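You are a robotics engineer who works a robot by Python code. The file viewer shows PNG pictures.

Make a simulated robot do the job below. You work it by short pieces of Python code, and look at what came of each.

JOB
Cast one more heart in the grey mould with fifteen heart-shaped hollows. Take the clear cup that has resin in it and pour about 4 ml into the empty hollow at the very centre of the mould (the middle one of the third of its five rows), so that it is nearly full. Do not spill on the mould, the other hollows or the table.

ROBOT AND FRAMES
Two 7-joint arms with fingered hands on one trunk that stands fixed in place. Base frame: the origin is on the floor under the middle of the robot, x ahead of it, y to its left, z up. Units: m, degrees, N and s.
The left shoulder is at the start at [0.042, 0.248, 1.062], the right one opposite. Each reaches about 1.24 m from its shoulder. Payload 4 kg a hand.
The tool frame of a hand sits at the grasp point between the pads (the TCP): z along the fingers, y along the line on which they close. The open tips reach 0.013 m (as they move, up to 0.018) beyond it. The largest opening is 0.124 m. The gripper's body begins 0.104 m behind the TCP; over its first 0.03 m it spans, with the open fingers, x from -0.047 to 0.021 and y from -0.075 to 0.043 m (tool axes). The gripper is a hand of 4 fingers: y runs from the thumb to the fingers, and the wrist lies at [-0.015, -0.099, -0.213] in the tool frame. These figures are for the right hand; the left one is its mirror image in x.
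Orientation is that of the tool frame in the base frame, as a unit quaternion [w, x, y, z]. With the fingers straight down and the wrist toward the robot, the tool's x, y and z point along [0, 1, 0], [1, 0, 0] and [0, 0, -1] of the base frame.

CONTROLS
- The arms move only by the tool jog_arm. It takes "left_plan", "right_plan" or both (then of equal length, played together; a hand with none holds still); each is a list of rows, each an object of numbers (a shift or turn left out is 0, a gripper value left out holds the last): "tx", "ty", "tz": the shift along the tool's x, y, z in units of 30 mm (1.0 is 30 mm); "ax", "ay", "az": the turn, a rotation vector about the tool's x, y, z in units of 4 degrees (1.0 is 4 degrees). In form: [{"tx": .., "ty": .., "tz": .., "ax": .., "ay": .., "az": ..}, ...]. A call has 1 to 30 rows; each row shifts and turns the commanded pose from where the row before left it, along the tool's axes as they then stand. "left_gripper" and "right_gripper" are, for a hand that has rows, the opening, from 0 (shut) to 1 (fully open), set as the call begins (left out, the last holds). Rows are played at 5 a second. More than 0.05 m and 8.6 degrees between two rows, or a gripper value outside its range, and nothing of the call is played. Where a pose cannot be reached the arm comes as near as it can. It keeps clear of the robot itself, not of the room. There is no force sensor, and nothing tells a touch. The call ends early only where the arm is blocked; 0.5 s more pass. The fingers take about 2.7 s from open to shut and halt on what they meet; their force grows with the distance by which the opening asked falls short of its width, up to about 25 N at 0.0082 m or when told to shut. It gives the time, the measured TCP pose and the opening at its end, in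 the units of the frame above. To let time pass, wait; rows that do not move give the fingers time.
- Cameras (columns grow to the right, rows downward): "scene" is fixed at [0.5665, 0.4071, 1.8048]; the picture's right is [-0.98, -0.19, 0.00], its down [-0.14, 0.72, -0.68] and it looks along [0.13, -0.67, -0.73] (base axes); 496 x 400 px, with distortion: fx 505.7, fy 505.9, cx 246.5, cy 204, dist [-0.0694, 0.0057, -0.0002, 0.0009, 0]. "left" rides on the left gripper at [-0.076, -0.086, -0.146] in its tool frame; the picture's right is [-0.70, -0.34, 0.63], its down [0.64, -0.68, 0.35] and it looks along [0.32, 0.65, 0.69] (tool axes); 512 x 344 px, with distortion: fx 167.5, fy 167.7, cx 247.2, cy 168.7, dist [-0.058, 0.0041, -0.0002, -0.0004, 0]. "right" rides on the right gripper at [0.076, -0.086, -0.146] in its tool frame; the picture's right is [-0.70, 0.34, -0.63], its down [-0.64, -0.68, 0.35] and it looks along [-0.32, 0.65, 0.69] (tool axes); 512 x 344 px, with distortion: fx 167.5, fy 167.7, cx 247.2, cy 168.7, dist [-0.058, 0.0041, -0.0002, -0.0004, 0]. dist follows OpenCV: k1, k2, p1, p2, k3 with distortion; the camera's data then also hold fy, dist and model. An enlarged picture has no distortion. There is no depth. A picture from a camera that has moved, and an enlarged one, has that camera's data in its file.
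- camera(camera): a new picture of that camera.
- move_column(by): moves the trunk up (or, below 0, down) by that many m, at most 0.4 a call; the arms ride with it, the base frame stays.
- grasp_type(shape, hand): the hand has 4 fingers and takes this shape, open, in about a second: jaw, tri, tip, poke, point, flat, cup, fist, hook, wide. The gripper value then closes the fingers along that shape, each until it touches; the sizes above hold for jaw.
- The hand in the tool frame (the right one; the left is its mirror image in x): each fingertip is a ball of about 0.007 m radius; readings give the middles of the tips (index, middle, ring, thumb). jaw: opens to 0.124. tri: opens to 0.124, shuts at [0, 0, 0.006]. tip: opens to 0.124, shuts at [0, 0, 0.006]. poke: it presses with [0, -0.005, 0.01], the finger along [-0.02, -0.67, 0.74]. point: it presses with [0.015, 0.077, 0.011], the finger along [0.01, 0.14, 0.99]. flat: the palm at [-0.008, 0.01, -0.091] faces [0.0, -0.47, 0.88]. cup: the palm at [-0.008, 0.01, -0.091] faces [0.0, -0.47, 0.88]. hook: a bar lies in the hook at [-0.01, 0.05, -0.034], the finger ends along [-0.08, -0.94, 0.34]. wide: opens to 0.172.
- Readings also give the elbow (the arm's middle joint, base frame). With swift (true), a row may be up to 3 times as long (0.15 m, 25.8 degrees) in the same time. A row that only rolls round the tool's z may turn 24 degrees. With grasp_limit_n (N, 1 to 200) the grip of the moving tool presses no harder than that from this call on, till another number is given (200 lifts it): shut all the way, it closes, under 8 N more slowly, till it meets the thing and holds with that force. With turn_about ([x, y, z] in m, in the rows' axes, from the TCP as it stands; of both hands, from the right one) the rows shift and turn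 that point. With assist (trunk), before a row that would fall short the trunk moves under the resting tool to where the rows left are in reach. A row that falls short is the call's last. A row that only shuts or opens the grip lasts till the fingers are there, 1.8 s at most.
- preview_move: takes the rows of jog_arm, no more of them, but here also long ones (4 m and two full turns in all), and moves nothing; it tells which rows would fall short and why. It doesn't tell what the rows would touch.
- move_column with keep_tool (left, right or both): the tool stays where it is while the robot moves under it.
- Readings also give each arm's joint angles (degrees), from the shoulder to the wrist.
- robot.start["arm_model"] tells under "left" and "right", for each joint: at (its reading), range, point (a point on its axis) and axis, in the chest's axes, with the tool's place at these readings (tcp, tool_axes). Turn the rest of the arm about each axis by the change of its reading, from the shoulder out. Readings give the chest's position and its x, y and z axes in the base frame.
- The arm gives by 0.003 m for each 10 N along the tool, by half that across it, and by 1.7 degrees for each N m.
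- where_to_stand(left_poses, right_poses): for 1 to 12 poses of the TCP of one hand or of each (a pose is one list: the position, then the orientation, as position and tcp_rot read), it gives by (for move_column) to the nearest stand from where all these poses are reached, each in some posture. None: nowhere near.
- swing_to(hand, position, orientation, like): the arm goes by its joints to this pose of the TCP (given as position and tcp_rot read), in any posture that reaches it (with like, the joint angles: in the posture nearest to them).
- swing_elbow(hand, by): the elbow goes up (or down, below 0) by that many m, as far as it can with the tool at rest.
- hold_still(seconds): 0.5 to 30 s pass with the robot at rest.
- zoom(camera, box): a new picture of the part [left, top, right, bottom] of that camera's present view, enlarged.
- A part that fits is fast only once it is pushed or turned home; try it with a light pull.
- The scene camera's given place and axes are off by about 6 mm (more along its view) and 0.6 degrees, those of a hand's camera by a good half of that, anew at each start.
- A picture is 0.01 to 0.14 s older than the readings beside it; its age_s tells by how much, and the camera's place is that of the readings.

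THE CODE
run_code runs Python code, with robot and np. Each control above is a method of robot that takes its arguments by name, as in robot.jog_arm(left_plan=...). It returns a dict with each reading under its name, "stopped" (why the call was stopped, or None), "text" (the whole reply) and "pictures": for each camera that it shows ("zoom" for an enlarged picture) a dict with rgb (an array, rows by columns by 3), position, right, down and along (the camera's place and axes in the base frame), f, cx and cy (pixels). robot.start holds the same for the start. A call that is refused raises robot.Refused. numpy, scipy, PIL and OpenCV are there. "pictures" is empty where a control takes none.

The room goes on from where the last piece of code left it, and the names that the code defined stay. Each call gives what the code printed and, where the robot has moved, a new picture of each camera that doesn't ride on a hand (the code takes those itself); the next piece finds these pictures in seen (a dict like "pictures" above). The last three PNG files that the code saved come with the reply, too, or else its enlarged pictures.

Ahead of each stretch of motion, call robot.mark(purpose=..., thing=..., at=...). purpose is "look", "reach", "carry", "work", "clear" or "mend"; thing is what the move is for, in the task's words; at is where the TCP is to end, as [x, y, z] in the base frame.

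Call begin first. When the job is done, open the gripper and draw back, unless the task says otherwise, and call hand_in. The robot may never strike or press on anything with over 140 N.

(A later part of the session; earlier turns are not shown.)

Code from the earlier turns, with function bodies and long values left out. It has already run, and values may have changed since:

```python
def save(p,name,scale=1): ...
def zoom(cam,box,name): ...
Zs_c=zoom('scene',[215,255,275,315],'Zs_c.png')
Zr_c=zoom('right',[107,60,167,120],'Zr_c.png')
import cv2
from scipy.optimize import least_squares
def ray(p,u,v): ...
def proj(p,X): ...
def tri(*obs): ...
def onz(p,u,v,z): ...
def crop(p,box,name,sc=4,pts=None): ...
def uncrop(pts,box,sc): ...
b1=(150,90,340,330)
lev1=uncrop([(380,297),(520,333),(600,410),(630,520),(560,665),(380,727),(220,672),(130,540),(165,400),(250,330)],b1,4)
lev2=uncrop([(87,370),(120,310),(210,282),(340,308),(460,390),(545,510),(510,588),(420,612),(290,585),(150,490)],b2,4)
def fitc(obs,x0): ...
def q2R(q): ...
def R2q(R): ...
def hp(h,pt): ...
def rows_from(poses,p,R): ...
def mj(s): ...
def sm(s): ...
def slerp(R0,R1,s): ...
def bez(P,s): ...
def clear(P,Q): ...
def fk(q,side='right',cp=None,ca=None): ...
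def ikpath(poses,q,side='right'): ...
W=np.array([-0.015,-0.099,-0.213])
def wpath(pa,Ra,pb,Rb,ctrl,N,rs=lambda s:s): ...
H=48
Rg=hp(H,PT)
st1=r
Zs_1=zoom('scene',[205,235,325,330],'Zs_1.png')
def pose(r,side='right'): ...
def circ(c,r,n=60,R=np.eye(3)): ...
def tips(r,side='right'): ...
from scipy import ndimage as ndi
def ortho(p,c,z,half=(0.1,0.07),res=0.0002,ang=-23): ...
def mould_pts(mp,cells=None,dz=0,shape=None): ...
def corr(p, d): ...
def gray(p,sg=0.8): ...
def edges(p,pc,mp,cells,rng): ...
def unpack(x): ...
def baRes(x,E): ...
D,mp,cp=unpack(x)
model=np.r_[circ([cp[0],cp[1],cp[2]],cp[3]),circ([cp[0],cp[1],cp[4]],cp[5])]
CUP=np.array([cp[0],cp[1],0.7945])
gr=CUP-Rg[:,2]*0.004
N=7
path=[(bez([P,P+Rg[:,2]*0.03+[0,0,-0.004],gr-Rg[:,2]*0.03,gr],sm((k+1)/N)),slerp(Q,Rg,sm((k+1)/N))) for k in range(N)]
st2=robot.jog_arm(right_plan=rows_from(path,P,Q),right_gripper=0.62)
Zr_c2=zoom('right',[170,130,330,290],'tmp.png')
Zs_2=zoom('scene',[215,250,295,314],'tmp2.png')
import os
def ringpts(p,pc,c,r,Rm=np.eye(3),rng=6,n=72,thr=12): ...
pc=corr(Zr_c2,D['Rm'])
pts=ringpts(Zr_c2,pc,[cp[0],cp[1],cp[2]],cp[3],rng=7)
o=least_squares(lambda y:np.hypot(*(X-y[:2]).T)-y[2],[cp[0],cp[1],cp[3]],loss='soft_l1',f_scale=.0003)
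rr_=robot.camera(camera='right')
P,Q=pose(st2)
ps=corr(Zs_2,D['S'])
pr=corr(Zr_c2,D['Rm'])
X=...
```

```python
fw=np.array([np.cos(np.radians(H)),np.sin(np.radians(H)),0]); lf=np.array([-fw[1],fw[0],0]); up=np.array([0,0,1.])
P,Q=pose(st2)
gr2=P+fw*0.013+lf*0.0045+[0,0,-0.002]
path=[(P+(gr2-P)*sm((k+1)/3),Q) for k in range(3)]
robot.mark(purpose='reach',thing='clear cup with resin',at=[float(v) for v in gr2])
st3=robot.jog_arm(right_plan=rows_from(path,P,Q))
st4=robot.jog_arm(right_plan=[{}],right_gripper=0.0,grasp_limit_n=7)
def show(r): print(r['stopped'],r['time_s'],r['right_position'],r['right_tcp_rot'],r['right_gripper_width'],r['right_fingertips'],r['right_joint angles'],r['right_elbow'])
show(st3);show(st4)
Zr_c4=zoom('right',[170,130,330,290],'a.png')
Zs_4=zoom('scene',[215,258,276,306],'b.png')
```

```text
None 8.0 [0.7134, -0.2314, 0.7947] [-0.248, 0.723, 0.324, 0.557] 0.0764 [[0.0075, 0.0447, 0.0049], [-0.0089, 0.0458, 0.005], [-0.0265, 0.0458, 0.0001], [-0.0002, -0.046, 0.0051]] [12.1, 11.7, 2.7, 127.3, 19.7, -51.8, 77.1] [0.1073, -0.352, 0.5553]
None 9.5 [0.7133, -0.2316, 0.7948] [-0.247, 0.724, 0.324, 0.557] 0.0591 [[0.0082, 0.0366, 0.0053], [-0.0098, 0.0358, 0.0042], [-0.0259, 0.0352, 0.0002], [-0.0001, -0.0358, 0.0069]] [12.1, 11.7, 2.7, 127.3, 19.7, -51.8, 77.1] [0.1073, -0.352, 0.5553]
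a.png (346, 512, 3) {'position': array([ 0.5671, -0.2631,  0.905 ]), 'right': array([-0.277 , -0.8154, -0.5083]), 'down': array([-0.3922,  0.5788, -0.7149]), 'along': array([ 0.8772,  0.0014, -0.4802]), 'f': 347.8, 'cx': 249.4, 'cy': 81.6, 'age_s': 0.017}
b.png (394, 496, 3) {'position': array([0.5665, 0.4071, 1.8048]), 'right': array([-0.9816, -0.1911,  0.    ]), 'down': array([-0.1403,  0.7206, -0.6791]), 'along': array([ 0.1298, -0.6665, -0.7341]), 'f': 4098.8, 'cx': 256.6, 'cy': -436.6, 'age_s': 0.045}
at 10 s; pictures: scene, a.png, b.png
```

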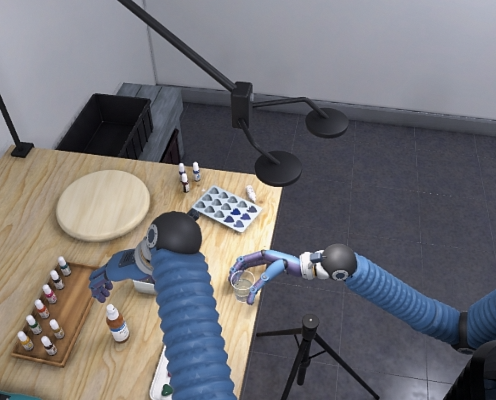

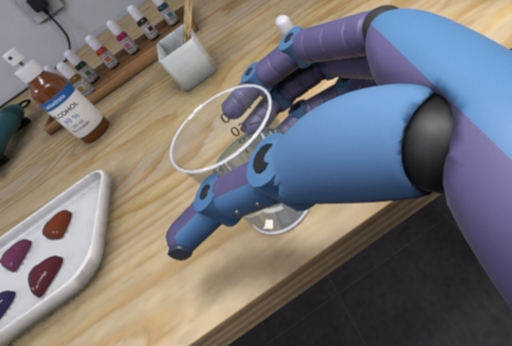

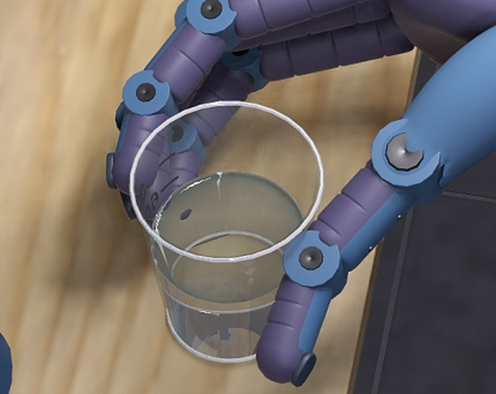

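```python
RR,RB,HC=0.0279,0.0198,0.0633
def axR(a):
    a=a/np.linalg.norm(a); e=np.cross([0,1,0.01],a); e/=np.linalg.norm(e); return np.stack([e,np.cross(a,e),a],1)
def dist_to_circle(pc,pts,c,a,r):
    uv=proj(pc,circ(c,r,720,axR(a))); d=pts[:,None]-uv[None]; j=(d**2).sum(2).argmin(1)
    t=uv[(j+1)%720]-uv[j-1]; n=np.stack([t[:,1],-t[:,0]],1); n/=np.linalg.norm(n,axis=1)[:,None]
    return ((pts-uv[j])*n).sum(1)
def fitcup(vw,c,a,rngs=(9,4,3),bottom=True):
    c=np.array(c,float);a=np.array(a,float)
    for rg in rngs:
        B=axR(a); obs=[]
        for p,pc in vw:
            obs.append((pc,ringpts(p,pc,c,RR,B,rng=rg),0))
            if bottom and rg<6: obs.append((pc,ringpts(p,pc,c-a*HC,RB,B,rng=rg,thr=20),1))
        obs=[o for o in obs if len(o[1])>3]
        def res(y):
            aa=B@np.array([y[3],y[4],1]); aa/=np.linalg.norm(aa)
            return np.concatenate([dist_to_circle(pc,pts,y[:3]-aa*HC*w,aa,RB if w else RR)*(0.5 if w else 1) for pc,pts,w in obs])
        o=least_squares(res,np.r_[c,0,0],loss='cauchy',f_scale=0.7,x_scale=[.001,.001,.001,.02,.02],diff_step=None)
        c=o.x[:3]; a=B@np.array([o.x[3],o.x[4],1]); a/=np.linalg.norm(a)
    return c,a,[len(o_[1]) for o_ in obs],np.median(abs(o.fun))
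def cupmodel(c,a): return np.r_[circ(c,RR,60,axR(a)),circ(c-a*HC,RB,40,axR(a))]
vw=[(Zs_4,corr(Zs_4,D['S'])),(Zr_c4,corr(Zr_c4,D['Rm']))]
c4,a4,n_,e_=fitcup(vw,[0.7133,-0.2418,0.815],[0,0,1]); print(c4,a4,n_,e_)
P,Q=pose(st4); print('tool',Q.T@(c4-P),Q.T@a4, Q.T@(c4-a4*0.02-P))
crop(Zs_4,(80,50,420,394),'b.png',3,[(proj(vw[0][1],cupmodel(c4,a4)),(255,0,0)),(proj(vw[0][1],tips(st4)),(0,255,0))])
crop(Zr_c4,(140,40,360,280),'a.png',4,[(proj(vw[1][1],cupmodel(c4,a4)),(255,0,0)),(proj(vw[1][1],tips(st4)),(0,255,0))])
for t in tips(st4):
    d=t-c4; h=d@a4; print('tip depth under rim',round(-h,4),'gap',round(np.linalg.norm(d-h*a4)-(0.0272+h*0.117)-0.007,4))
```

```text
[ 0.7155 -0.2444  0.8143] [ 0.0242 -0.0229  0.9994] [69, 25, 72, 21] 0.25609841953673046
tool [ 0.0167  0.0102 -0.0128] [ 0.9653  0.0366 -0.2585] [-0.0026  0.0095 -0.0076]
tip depth under rim 0.012 gap -0.0019
tip depth under rim 0.0291 gap -0.0024
tip depth under rim 0.0436 gap -0.0024
tip depth under rim 0.023 gap 0.016
at 10 s; pictures: b.png, a.png
```

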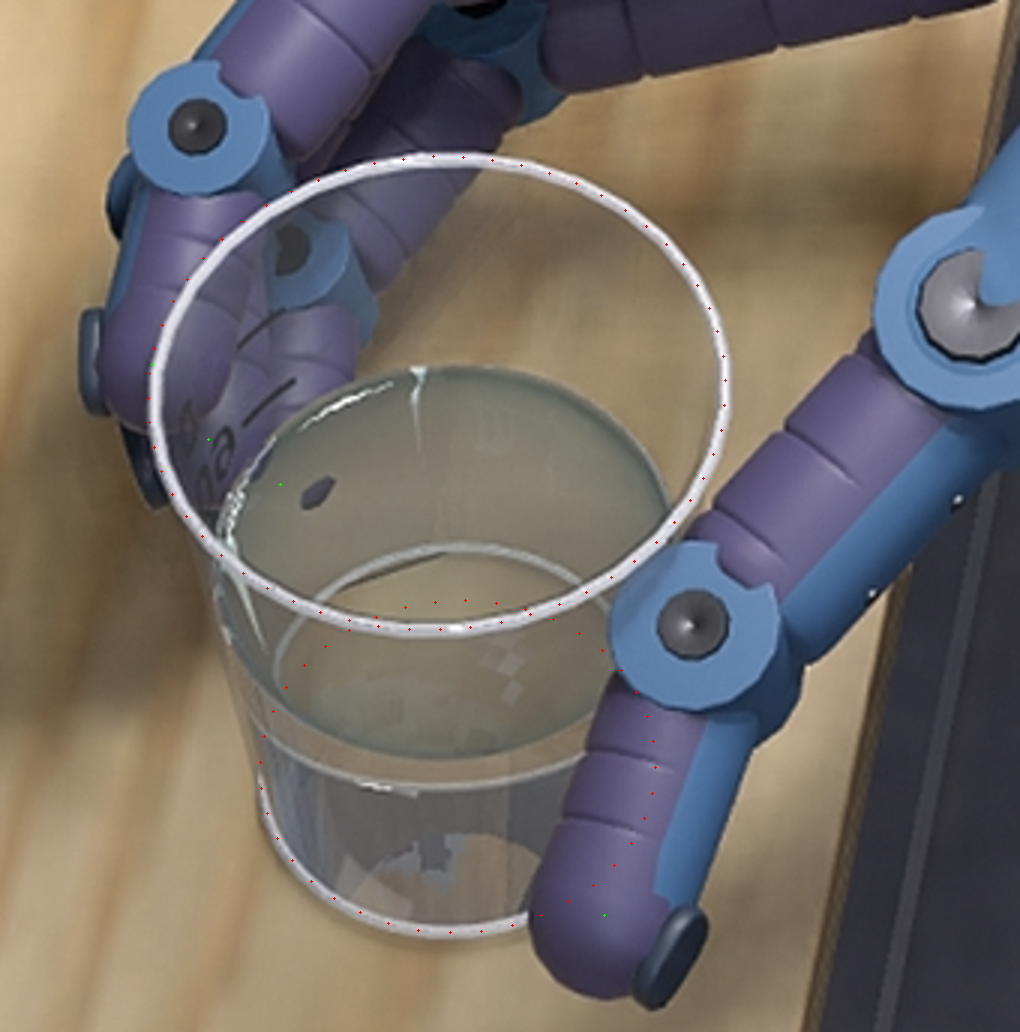

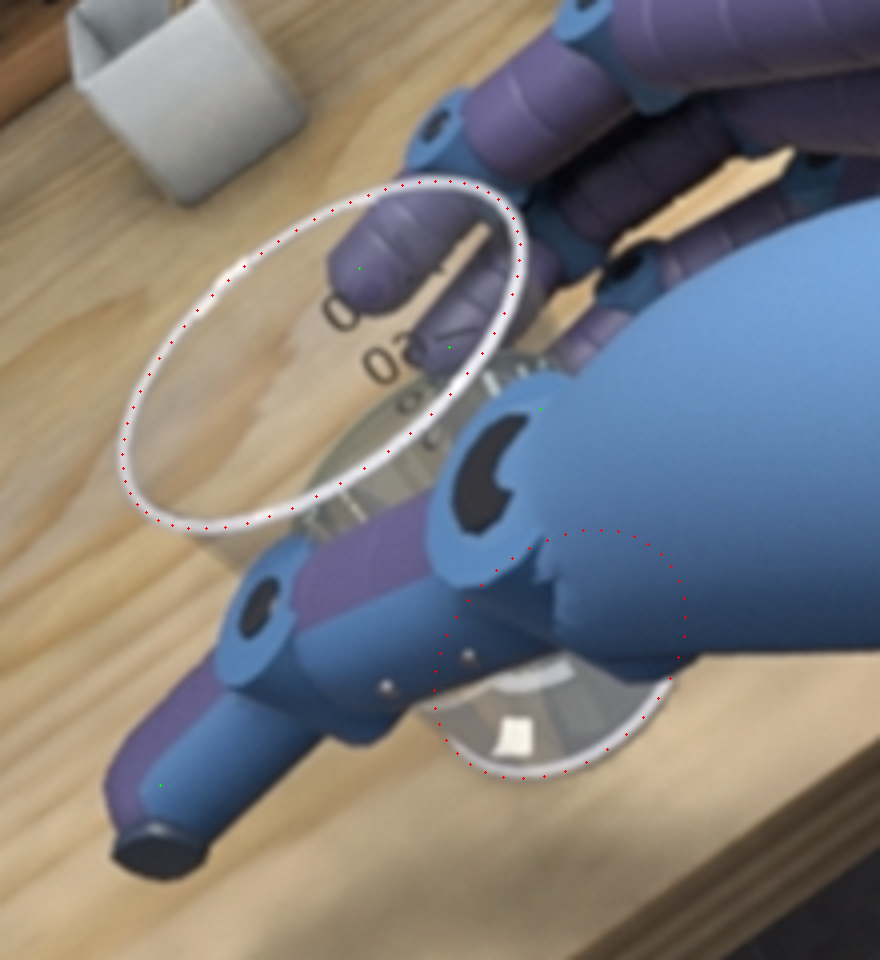

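```python
print('level',fitc([(corr(Zs_c,D['S']),lev1),(corr(Zr_c,D['R0']),lev2)],[.71,-.24,.785,.023]))
pc=corr(Zs_c,D['S'])
def res(y): return [np.hypot(*(onz(pc,u,v,y[0])[:2]-[0.7108,-0.2403]))-y[1] for u,v in lev1]
lv=least_squares(res,[.785,.023]).x; print(lv)
# marks 80 and 60
for nm,uv in [('80',(188,245)),('60',(198,319))]:
    o_,d_=ray(pc,*uncrop([uv],b1,4)[0]); ts=np.linspace(1.15,1.35,4000); X=o_+ts[:,None]*d_
    f_=np.hypot(*(X[:,:2]-[0.7108,-0.2403]).T)-(0.0198+(X[:,2]-0.7517)*0.117); j=np.where(np.diff(np.sign(f_))>0)[0]; print(nm,X[j,2])
rb,rt,hi=0.0190,0.0267,0.0628
zz=(np.arange(300)+.5)/300*hi; rz=rb+(rt-rb)*zz/hi
def Vup(h): return (np.pi*rz**2*np.clip((h-zz)/(hi/300)+.5,0,1)).sum()*hi/300*1e6
def Vret(t):
    t=np.radians(t); x0=rt-(hi-zz)/np.tan(t); u=np.clip(x0/rz,-1,1)
    return (rz**2*(np.arccos(u)-u*np.sqrt(1-u*u))).sum()*hi/300*1e6
print([ (h,round(Vup(h),1)) for h in (0.033,0.034,0.035,0.04,0.05,hi)])
print([(t,round(Vret(t),1)) for t in range(44,64,2)])
```

```text
level (array([ 0.7105, -0.2404,  0.787 ,  0.0227]), np.float64(0.0005341198942696533))
[0.787 0.023]
80 [0.8015]
60 [0.7911]
[(0.033, np.float64(46.0)), (0.034, np.float64(47.6)), (0.035, np.float64(49.3)), (0.04, np.float64(58.1)), (0.05, np.float64(77.0)), (0.0628, np.float64(104.0))]
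[(44, np.float64(55.2)), (46, np.float64(52.3)), (48, np.float64(49.2)), (50, np.float64(46.0)), (52, np.float64(42.5)), (54, np.float64(38.9)), (56, np.float64(35.2)), (58, np.float64(31.4)), (60, np.float64(27.7)), (62, np.float64(24.2))]
at 10 s; pictures: none, as the robot has not moved
```

```python
P,Q=pose(st4); grasp_pose=(P.copy(),Q.copy())
ct,at=Q.T@(c4-P),Q.T@a4
HOL=np.array([mp[0],mp[1],mp[2]])
def lip_of(c,a):
    d=-up-(-up@a)*a; return c+RR*d/np.linalg.norm(d)
def tilt_of(a): return np.degrees(np.arccos(a[2]))
def pour_pose(theta,lip):
    o=least_squares(lambda y:tilt_of(hp(H,y[0])@at)-theta,[theta+15]); Q=hp(H,o.x[0])
    return np.array(lip)-lip_of(Q@ct,Q@at),Q
def lip_h(theta,cl=0.006): return HOL[2]+cl+0.0643*np.cos(np.radians(theta+7.2))
Pp,Qp=pour_pose(40,[HOL[0],HOL[1],lip_h(40,0.010)]); print(Pp,clear(Pp,Qp))
N=5
path=[(bez([P,P+[0,0,0.03],P+[0.002,-0.008,0.04]],sm((k+1)/N)),Q) for k in range(N)]
robot.mark(purpose='carry',thing='clear cup with resin',at=[float(v) for v in Pp])
st5=robot.jog_arm(right_plan=rows_from(path,P,Q)); show(st5)
Zr_c5=zoom('right',[170,130,330,290],'a.png')
Zs_5=zoom('scene',[215,248,276,296],'b.png')
P,Q=pose(st5)
vw=[(Zs_5,corr(Zs_5,D['S'])),(Zr_c5,corr(Zr_c5,D['Rm']))]
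c5,a5,n_,e_=fitcup(vw,P+Q@ct,Q@at); print(c5,a5,n_,e_,'tool',Q.T@(c5-P),Q.T@a5,'before',ct,at)
```

```text
[ 0.7892 -0.5195  0.8183] (np.float64(0.085), np.float64(0.038))
None 11.0 [0.7154, -0.2394, 0.8331] [-0.248, 0.724, 0.323, 0.556] 0.0582 [[0.0074, 0.0358, 0.004], [-0.0086, 0.0363, 0.0037], [-0.0265, 0.0337, 0.0], [0.0002, -0.0346, 0.0069]] [15.4, 12.6, 3.7, 128.9, 20.7, -56.7, 78.2] [0.1364, -0.3651, 0.562]
a.png (346, 512, 3) {'position': array([ 0.5703, -0.2721,  0.9437]), 'right': array([-0.2771, -0.8145, -0.5097]), 'down': array([-0.3939,  0.5802, -0.7129]), 'along': array([ 0.8763,  0.0032, -0.4817]), 'f': 347.8, 'cx': 249.4, 'cy': 81.6, 'age_s': 0.048}
b.png (394, 496, 3) {'position': array([0.5665, 0.4071, 1.8048]), 'right': array([-0.9816, -0.1911,  0.    ]), 'down': array([-0.1403,  0.7206, -0.6791]), 'along': array([ 0.1298, -0.6665, -0.7341]), 'f': 4104.5, 'cx': 256.2, 'cy': -356.1, 'age_s': 0.077}
[ 0.7166 -0.2583  0.8524] [ 0.016  -0.1619  0.9867] [72, 22, 72, 24] 0.4324611205113523 tool [ 0.0152  0.0135 -0.0178] [ 0.9249  0.1201 -0.3607] before [ 0.0167  0.0102 -0.0128] [ 0.9653  0.0366 -0.2585]
at 11 s; pictures: scene, a.png, b.png
```

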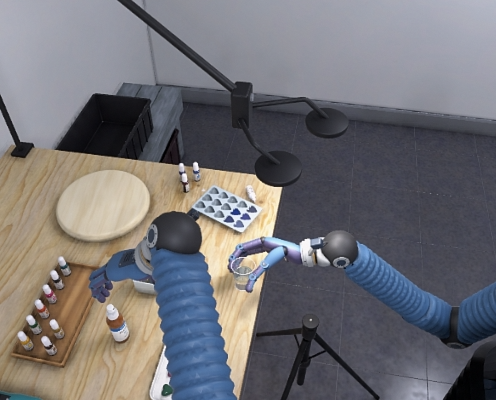

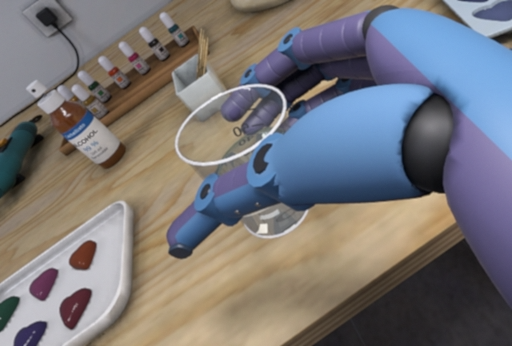

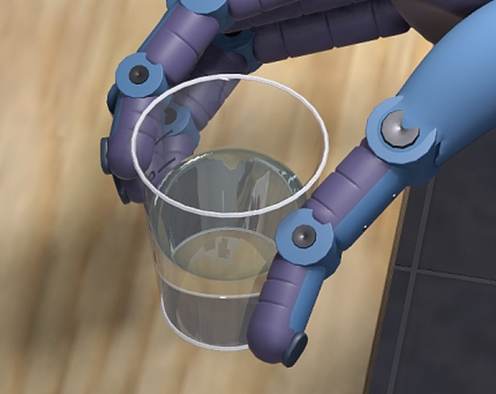

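```python
st6=robot.hold_still(seconds=1.5); show(st6)
Zr_c6=zoom('right',[170,130,330,290],'a.png')
Zs_6=zoom('scene',[215,248,276,296],'b.png')
P,Q=pose(st6)
vw=[(Zs_6,corr(Zs_6,D['S'])),(Zr_c6,corr(Zr_c6,D['Rm']))]
c6,a6,n_,e_=fitcup(vw,c5,a5); print(c6,a6,n_,e_,'tool',Q.T@(c6-P),Q.T@a6)
crop(Zs_6,(80,30,420,394),'b.png',3,[(proj(vw[0][1],cupmodel(c6,a6)),(255,0,0)),(proj(vw[0][1],tips(st6)),(0,255,0))])
crop(Zr_c6,(140,40,360,280),'a.png',4,[(proj(vw[1][1],cupmodel(c6,a6)),(255,0,0)),(proj(vw[1][1],tips(st6)),(0,255,0))])
for t in tips(st6):
    d=t-c6; h=d@a6; print('tip depth under rim',round(-h,4),'gap',round(np.linalg.norm(d-h*a6)-(0.0272+h*0.117)-0.007,4), Q.T@(d-h*a6))
```

```text
None 12.5 [0.7151, -0.2395, 0.8331] [-0.248, 0.723, 0.324, 0.558] 0.0582 [[0.0074, 0.0358, 0.004], [-0.0086, 0.0363, 0.0037], [-0.0265, 0.0337, 0.0], [0.0002, -0.0346, 0.0069]] [15.3, 12.6, 3.7, 129.0, 20.7, -56.7, 78.2] [0.1364, -0.3651, 0.562]
a.png (346, 512, 3) {'position': array([ 0.57  , -0.2721,  0.9437]), 'right': array([-0.2773, -0.8143, -0.5099]), 'down': array([-0.3936,  0.5804, -0.7129]), 'along': array([ 0.8764,  0.0029, -0.4815]), 'f': 347.8, 'cx': 249.4, 'cy': 81.6, 'age_s': 0.046}
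b.png (394, 496, 3) {'position': array([0.5665, 0.4071, 1.8048]), 'right': array([-0.9816, -0.1911,  0.    ]), 'down': array([-0.1403,  0.7206, -0.6791]), 'along': array([ 0.1298, -0.6665, -0.7341]), 'f': 4104.5, 'cx': 256.2, 'cy': -356.1, 'age_s': 0.108}
[ 0.7163 -0.2583  0.8524] [ 0.0154 -0.1619  0.9867] [70, 22, 72, 24] 0.288365838939861 tool [ 0.0153  0.0135 -0.0177] [ 0.9257  0.1224 -0.3579]
tip depth under rim 0.0123 gap -0.0031 [0.0035 0.0238 0.0173]
tip depth under rim 0.027 gap -0.0024 [0.0011 0.0261 0.0118]
tip depth under rim 0.0425 gap -0.0036 [-0.0024  0.0254  0.0025]
tip depth under rim 0.0286 gap 0.0174 [ 0.0114 -0.0446  0.0144]
at 13 s; pictures: scene, b.png, a.png
```

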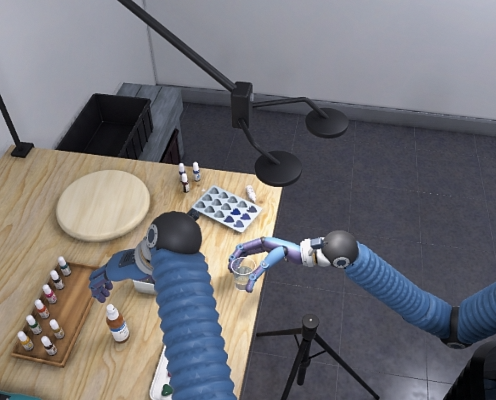

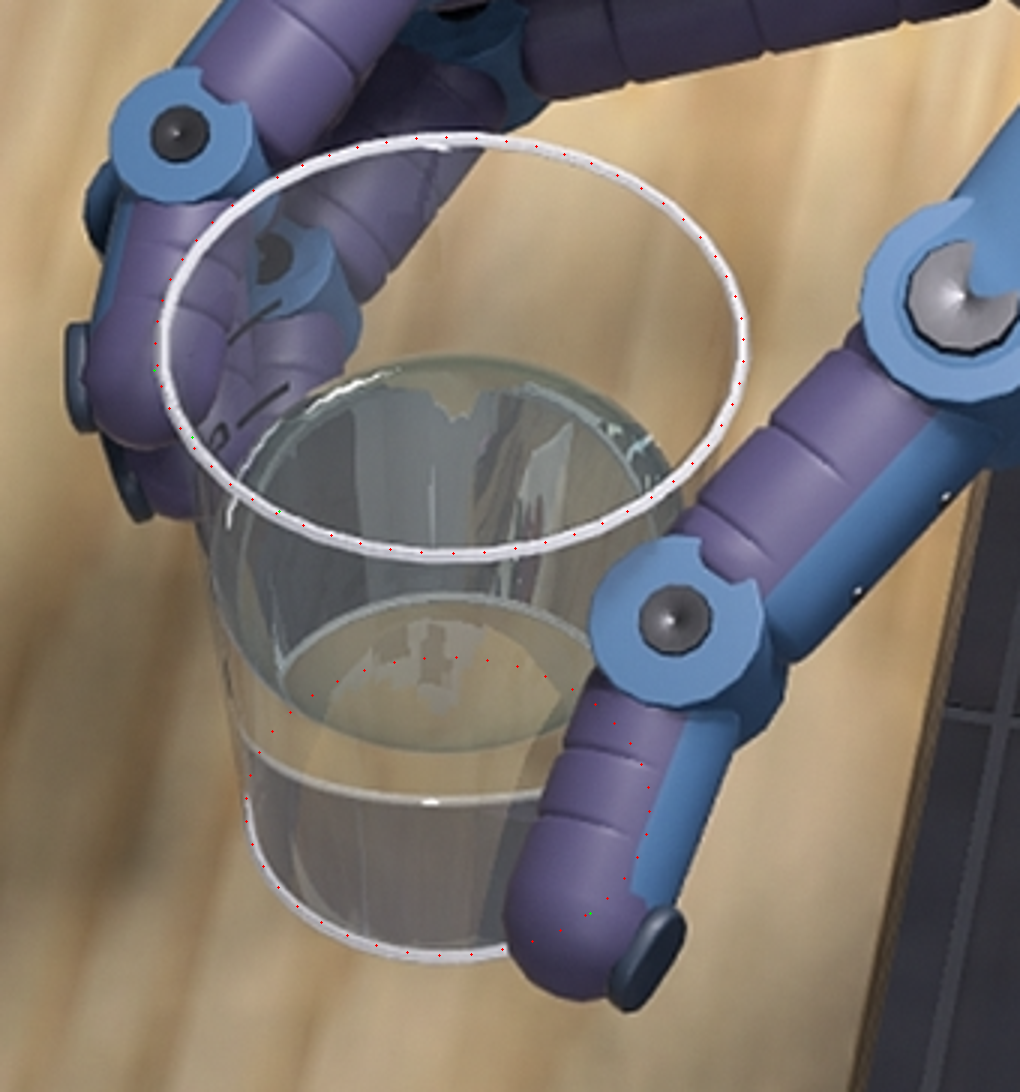

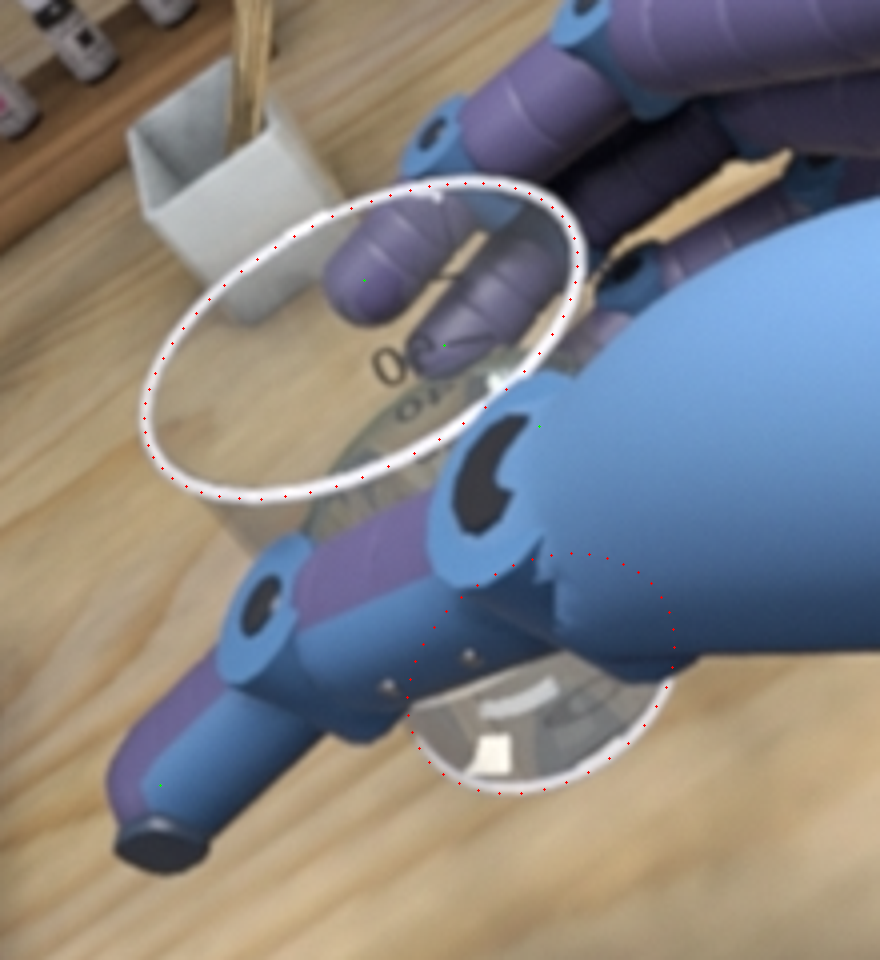

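```python
ct,at=Q.T@(c6-P),Q.T@a6
def set_dt(az=95):
    global dt
    ey=np.array([0,1.,0]); ey-=ey@at*at; ey/=np.linalg.norm(ey); ez=np.cross(at,ey)
    dt=np.cos(np.radians(az))*ey+np.sin(np.radians(az))*ez
set_dt()
def cupQ(theta,h=None):
    h=np.radians(H if h is None else h); f=np.array([np.cos(h),np.sin(h),0]); t=np.radians(theta)
    a=np.sin(t)*f+np.cos(t)*up; d=np.cos(t)*f-np.sin(t)*up
    return np.stack([a,d,np.cross(a,d)],1)@np.stack([at,dt,np.cross(at,dt)],1).T
def pour_pose(theta,lip):
    Q=cupQ(theta); return np.array(lip)-Q@(ct+RR*dt),Q
Pp,Qp=pour_pose(38,[HOL[0],HOL[1],lip_h(38,0.012)])
N=16
path=[]
for k in range(N):
    s_=sm((k+1)/N); path.append((bez([P,P+[0.015,-0.08,0.012],Pp+[-0.015,0.06,0.028],Pp],s_),slerp(Q,Qp,s_**1.8)))
for p_,q_ in path: print(p_,round(tilt_of(q_@at),1),'low',cupmodel(p_+q_@ct,q_@at)[:,2].min().round(4),clear(p_,q_))
more=[pour_pose(t,[HOL[0],HOL[1],lip_h(t)]) for t in (44,50,56)]
print([clear(*m) for m in more], more[1][0]+more[1][1]@W)
rows2=rows_from(path,P,Q)
print(robot.preview_move(right_plan=rows2+rows_from(more,Pp,Qp))['text'])
print(ikpath(path+more,np.array(st6['right_joint angles']))[-1])
```

```text
[ 0.7156 -0.2422  0.8335] 9.3 low 0.7871 (np.float64(0.152), np.float64(0.041))
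[ 0.7172 -0.2501  0.8346] 9.2 low 0.7883 (np.float64(0.15), np.float64(0.042))
[ 0.72   -0.2631  0.8361] 8.9 low 0.79 (np.float64(0.147), np.float64(0.044))
[ 0.7242 -0.2809  0.8377] 8.1 low 0.792 (np.float64(0.143), np.float64(0.047))
[ 0.7298 -0.3031  0.8392] 7.0 low 0.7942 (np.float64(0.138), np.float64(0.05))
[ 0.7367 -0.329   0.8402] 5.9 low 0.796 (np.float64(0.133), np.float64(0.052))
[ 0.7447 -0.3575  0.8405] 5.8 low 0.797 (np.float64(0.13), np.float64(0.054))
[ 0.7532 -0.387   0.8398] 7.8 low 0.7967 (np.float64(0.128), np.float64(0.055))
[ 0.7617 -0.416   0.8381] 11.5 low 0.7952 (np.float64(0.123), np.float64(0.055))
[ 0.7696 -0.4429  0.8353] 16.2 low 0.7928 (np.float64(0.112), np.float64(0.055))
[ 0.7766 -0.4665  0.8317] 21.3 low 0.79 (np.float64(0.102), np.float64(0.054))
[ 0.7822 -0.486   0.8277] 26.3 low 0.7869 (np.float64(0.094), np.float64(0.053))
[ 0.7864 -0.5009  0.8236] 30.9 low 0.784 (np.float64(0.089), np.float64(0.049))
[ 0.7892 -0.5113  0.8199] 34.6 low 0.7815 (np.float64(0.087), np.float64(0.044))
[ 0.7908 -0.5174  0.8174] 37.1 low 0.7798 (np.float64(0.085), np.float64(0.041))
[ 0.7913 -0.5194  0.8165] 38.0 low 0.7792 (np.float64(0.085), np.float64(0.04))
[(np.float64(0.081), np.float64(0.032)), (np.float64(0.075), np.float64(0.03)), (np.float64(0.073), np.float64(0.027))] [ 0.6412 -0.5018  0.9866]
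every row is in reach
right fingertips at the last pose, as now bent (base frame): [[0.823, -0.536, 0.807], [0.813, -0.549, 0.803], [0.801, -0.562, 0.803], [0.765, -0.498, 0.792]]
(array([ 37.9928,  45.4768, -10.0125, 105.9194,  23.0608, -86.5573,
        55.4195]), np.float64(0.0008066339433536784))
at 13 s; pictures: scene
```

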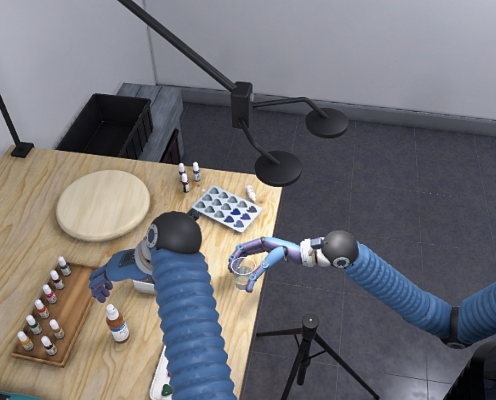

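```python
robot.mark(purpose='carry',thing='clear cup with resin',at=[float(v) for v in Pp])
st7=robot.jog_arm(right_plan=rows2); show(st7)
R7=robot.camera(camera='right')['pictures']['right']; save(R7,'R7.png',2)
Zs_7=zoom('scene',[190,165,275,235],'b.png')
P,Q=pose(st7)
print(proj(corr(R7,D['Rm']),np.array([HOL,P+Q@(ct+RR*dt),P+Q@ct])))
Zr_7=zoom('right',[165,125,305,245],'a.png')
```

```text
None 16.1 [0.7911, -0.5192, 0.8179] [-0.04, 0.871, 0.41, 0.266] 0.0571 [[0.0084, 0.0344, 0.0057], [-0.009, 0.0349, 0.0049], [-0.0265, 0.0337, 0.0], [0.0002, -0.0346, 0.0069]] [30.6, 43.4, 0.6, 109.3, 28.4, -76.0, 60.8] [0.2142, -0.6058, 0.7272]
b.png (394, 496, 3) {'position': array([0.5665, 0.4071, 1.8048]), 'right': array([-0.9816, -0.1911,  0.    ]), 'down': array([-0.1403,  0.7206, -0.6791]), 'along': array([ 0.1298, -0.6665, -0.7341]), 'f': 2845.2, 'cx': 326.9, 'cy': 219.4, 'age_s': 0.104}
[[210.4687 217.6327]
 [215.7604 189.1761]
 [237.5877 186.914 ]]
a.png (346, 512, 3) {'position': array([ 0.704 , -0.4514,  0.9675]), 'right': array([-0.3854, -0.8894,  0.2458]), 'down': array([-0.6899,  0.1009, -0.7169]), 'along': array([ 0.6129, -0.4459, -0.6524]), 'f': 471.9, 'cx': 291.7, 'cy': 125.0, 'age_s': 0.042}
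at 16 s; pictures: scene, R7.png, b.png, a.png
```

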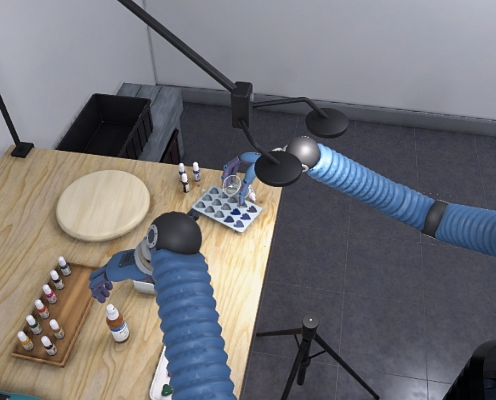

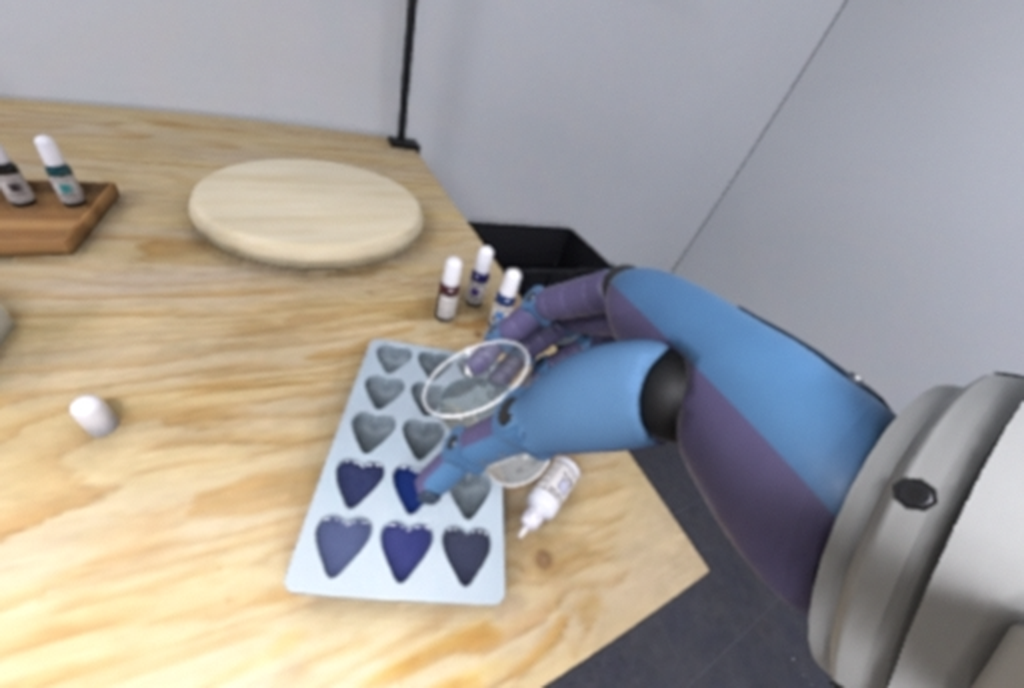

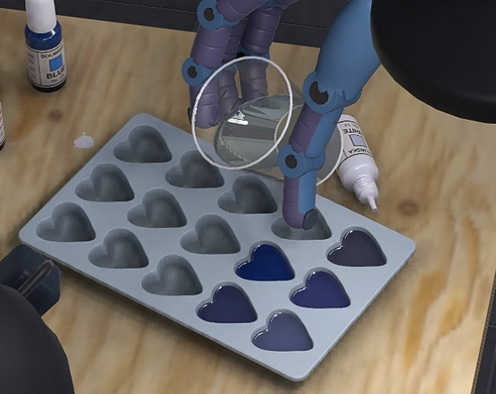

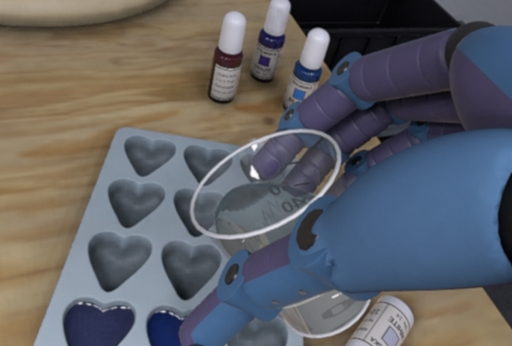

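```python
def regcam(p,d0,cells,rngs=(5,3,2)):
    d=np.zeros(6)
    for rg in rngs:
        E_=edges(p,corr(p,d0+d),mp,cells,rg)
        def res(y):
            pc=corr(p,d0+y); UV={c:proj(pc,mould_pts(mp,[c])) for c in cells}
            e=np.array([(UV[c][i]-q)@n for c,i,q,n in E_]); return np.r_[np.tanh(e/1.5)*1.5/2.5,y/[.001,.001,.001,.2,.2,.2]]
        o=least_squares(res,d,x_scale=[.001]*3+[.2]*3); d=o.x
    return d0+d,len(E_),np.median(abs(o.fun[:-6]))*2.5
def measure(r,zs,zr,draw=True):
    P,Q=pose(r)
    dr,n1,e1=regcam(zr,D['Rm'],[(0,1),(1,1),(2,1),(0,0)])
    ds,n2,e2=regcam(zs,D['S'],[(0,1),(1,1),(2,1),(1,0),(2,0)])
    vw=[(zs,corr(zs,ds)),(zr,corr(zr,dr))]
    c,a,n_,e_=fitcup(vw,P+Q@ct,Q@at)
    L=lip_of(c,a); dd=L-HOL
    print('reg',(dr-D['Rm']),n1,round(e1,2),'|',(ds-D['S']),n2,round(e2,2),'cup',n_,round(e_,2))
    print('tilt %.2f (kin %.2f) head %.1f  lip-hollow fw %.1f lf %.1f up %.1f mm; lowest over mould %.1f'%(tilt_of(a),tilt_of(Q@at),np.degrees(np.arctan2(a[1],a[0])),dd@fw*1e3,dd@lf*1e3,dd[2]*1e3,(cupmodel(c,a)[:,2].min()-HOL[2])*1e3))
    print('tool',Q.T@(c-P),Q.T@a,'was',ct,at)
    drop=np.array([[L[0],L[1],z] for z in np.linspace(L[2],HOL[2],12)])
    if draw:
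        for (p,pc),nm in zip(vw,['b.png','a.png']):
            u,v=proj(pc,(HOL+c)/2)[0]; box=(int(max(0,u-130)),int(max(0,v-120)),int(min(p['rgb'].shape[1],u+130)),int(min(p['rgb'].shape[0],v+120)))
            crop(p,box,nm,4,[(proj(pc,cupmodel(c,a)),(255,0,0)),(proj(pc,drop),(0,255,0)),(proj(pc,mould_pts(mp,[(0,0),(0,1),(1,1)])),(255,255,0))])
    return c,a,vw
c7,a7,vw7=measure(st7,Zs_7,Zr_7)
```

```text
reg [-0.0005 -0.0005 -0.0007  0.0523 -0.1029  0.04  ] 192 0.49 | [-0.      0.0001 -0.0001  0.001   0.0106 -0.0201] 240 0.48 cup [72, 26, 71, 24] 0.29
tilt 38.06 (kin 38.38) head 47.7  lip-hollow fw 1.4 lf 0.9 up 58.9 mm; lowest over mould 14.1
tool [ 0.0165  0.0127 -0.0174] [ 0.9238  0.1215 -0.3631] was [ 0.0153  0.0135 -0.0177] [ 0.9257  0.1224 -0.3579]
at 16 s; pictures: b.png, a.png
```

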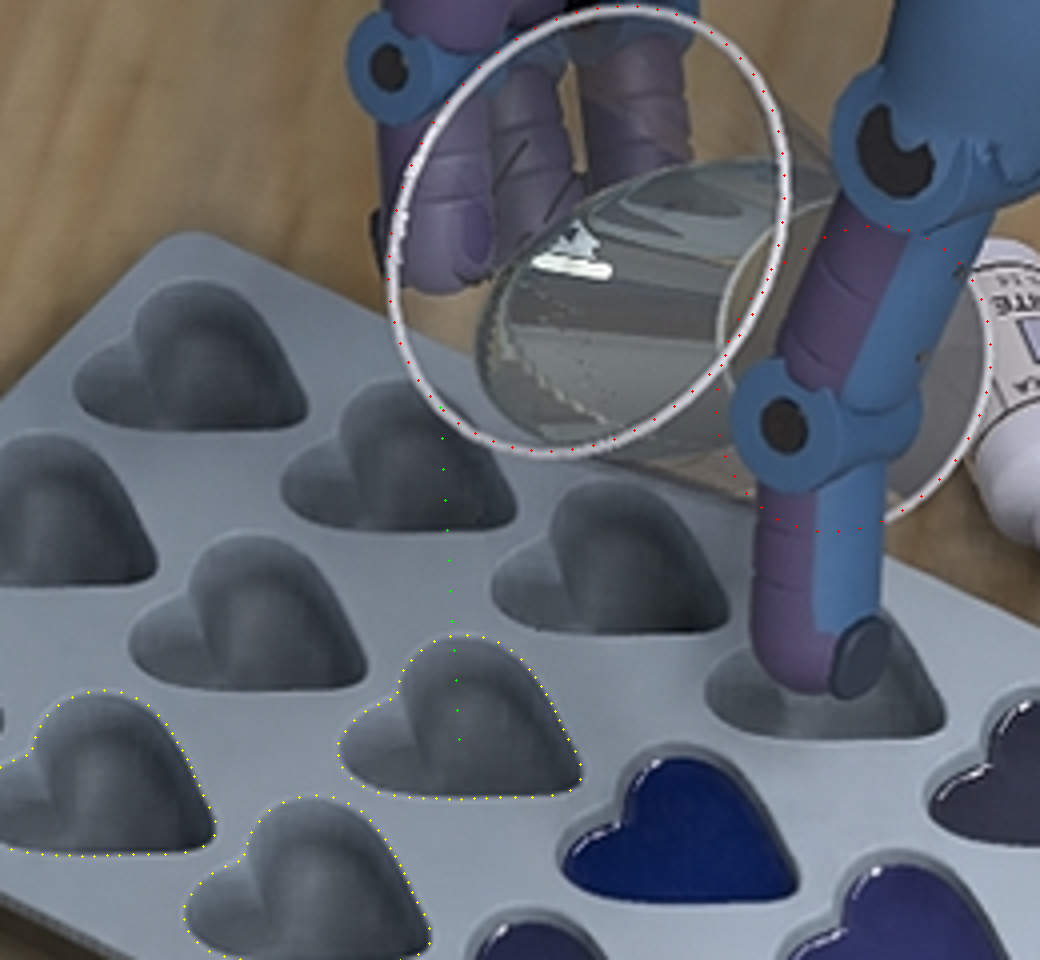

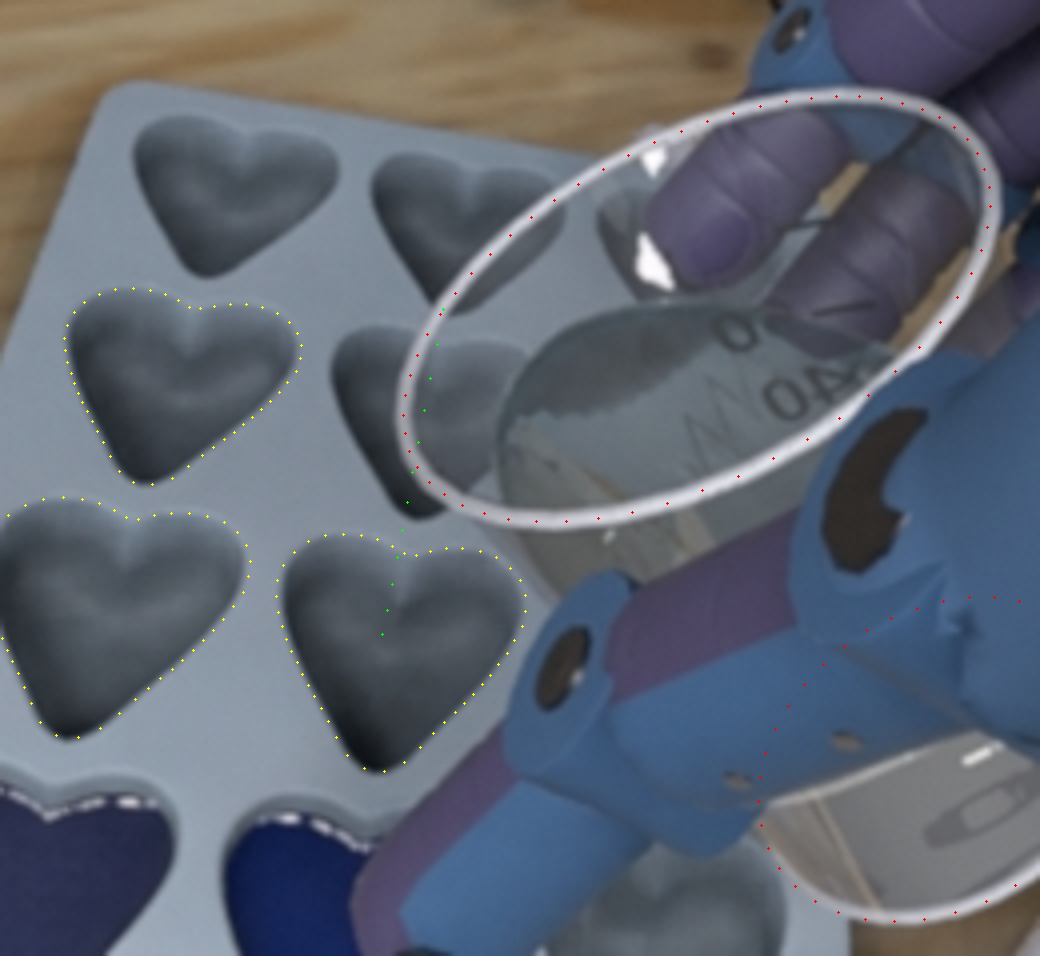

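```python
P,Q=pose(st7)
ct=Q.T@(c7-P); at=Q.T@a7; set_dt(95)
state=dict(P=P.copy(),Q=Q.copy(),th=tilt_of(a7),lip=lip_of(c7,a7))
def tilt_rows(segs):
    poses=[]
    for th1,lip1,n,ease in segs:
        th0,l0=state['th'],state['lip']
        for k in range(n):
            s_=sm((k+1)/n) if ease else (k+1)/n
            poses.append(pour_pose(th0+(th1-th0)*s_,l0+(np.array(lip1)-l0)*s_))
        state['th'],state['lip']=th1,np.array(lip1)
    rows=rows_from(poses,state['P'],state['Q']); state['P'],state['Q']=poses[-1]; return rows
def aim(th,f=-0.002,l=0.0,cl=0.006): return np.array([HOL[0],HOL[1],lip_h(th,cl)])+f*fw+l*lf
SB=[200,176,256,221]; RB_=[185,165,265,245]
def look(tag=''):
    zs=robot.zoom(camera='scene',box=SB)['pictures']['zoom']; zr=robot.zoom(camera='right',box=[165,135,295,245])['pictures']['zoom']
    return zs,zr
robot.mark(purpose='work',thing='pour resin into the centre hollow',at=[float(v) for v in pour_pose(51,aim(51))[0]])
st8=robot.jog_arm(right_plan=tilt_rows([(46.5,aim(46.5),9,True)])); show(st8)
zs8,zr8=look()
c8,a8,vw8=measure(st8,zs8,zr8)
save(zs8,'c.png',2)
```

```text
None 18.2 [0.7883, -0.5228, 0.8054] [-0.014, 0.882, 0.425, 0.202] 0.0571 [[0.0084, 0.0344, 0.0057], [-0.009, 0.0349, 0.0049], [-0.0265, 0.0337, 0.0], [0.0002, -0.0346, 0.0069]] [33.2, 45.1, -3.7, 108.4, 26.4, -80.7, 58.5] [0.2302, -0.6148, 0.7416]
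reg [-0.0006  0.0001 -0.0009 -0.0308 -0.1448 -0.0211] 187 0.67 | [-0.      0.0001 -0.0001  0.0087  0.0094  0.0175] 214 0.5 cup [72, 24, 69, 24] 0.27
tilt 46.15 (kin 46.25) head 47.8  lip-hollow fw -2.3 lf 0.2 up 44.5 mm; lowest over mould 6.5
tool [ 0.0171  0.0136 -0.0192] [ 0.9227  0.1264 -0.3641] was [ 0.0165  0.0127 -0.0174] [ 0.9238  0.1215 -0.3631]
at 19 s; pictures: scene, b.png, a.png, c.png
```

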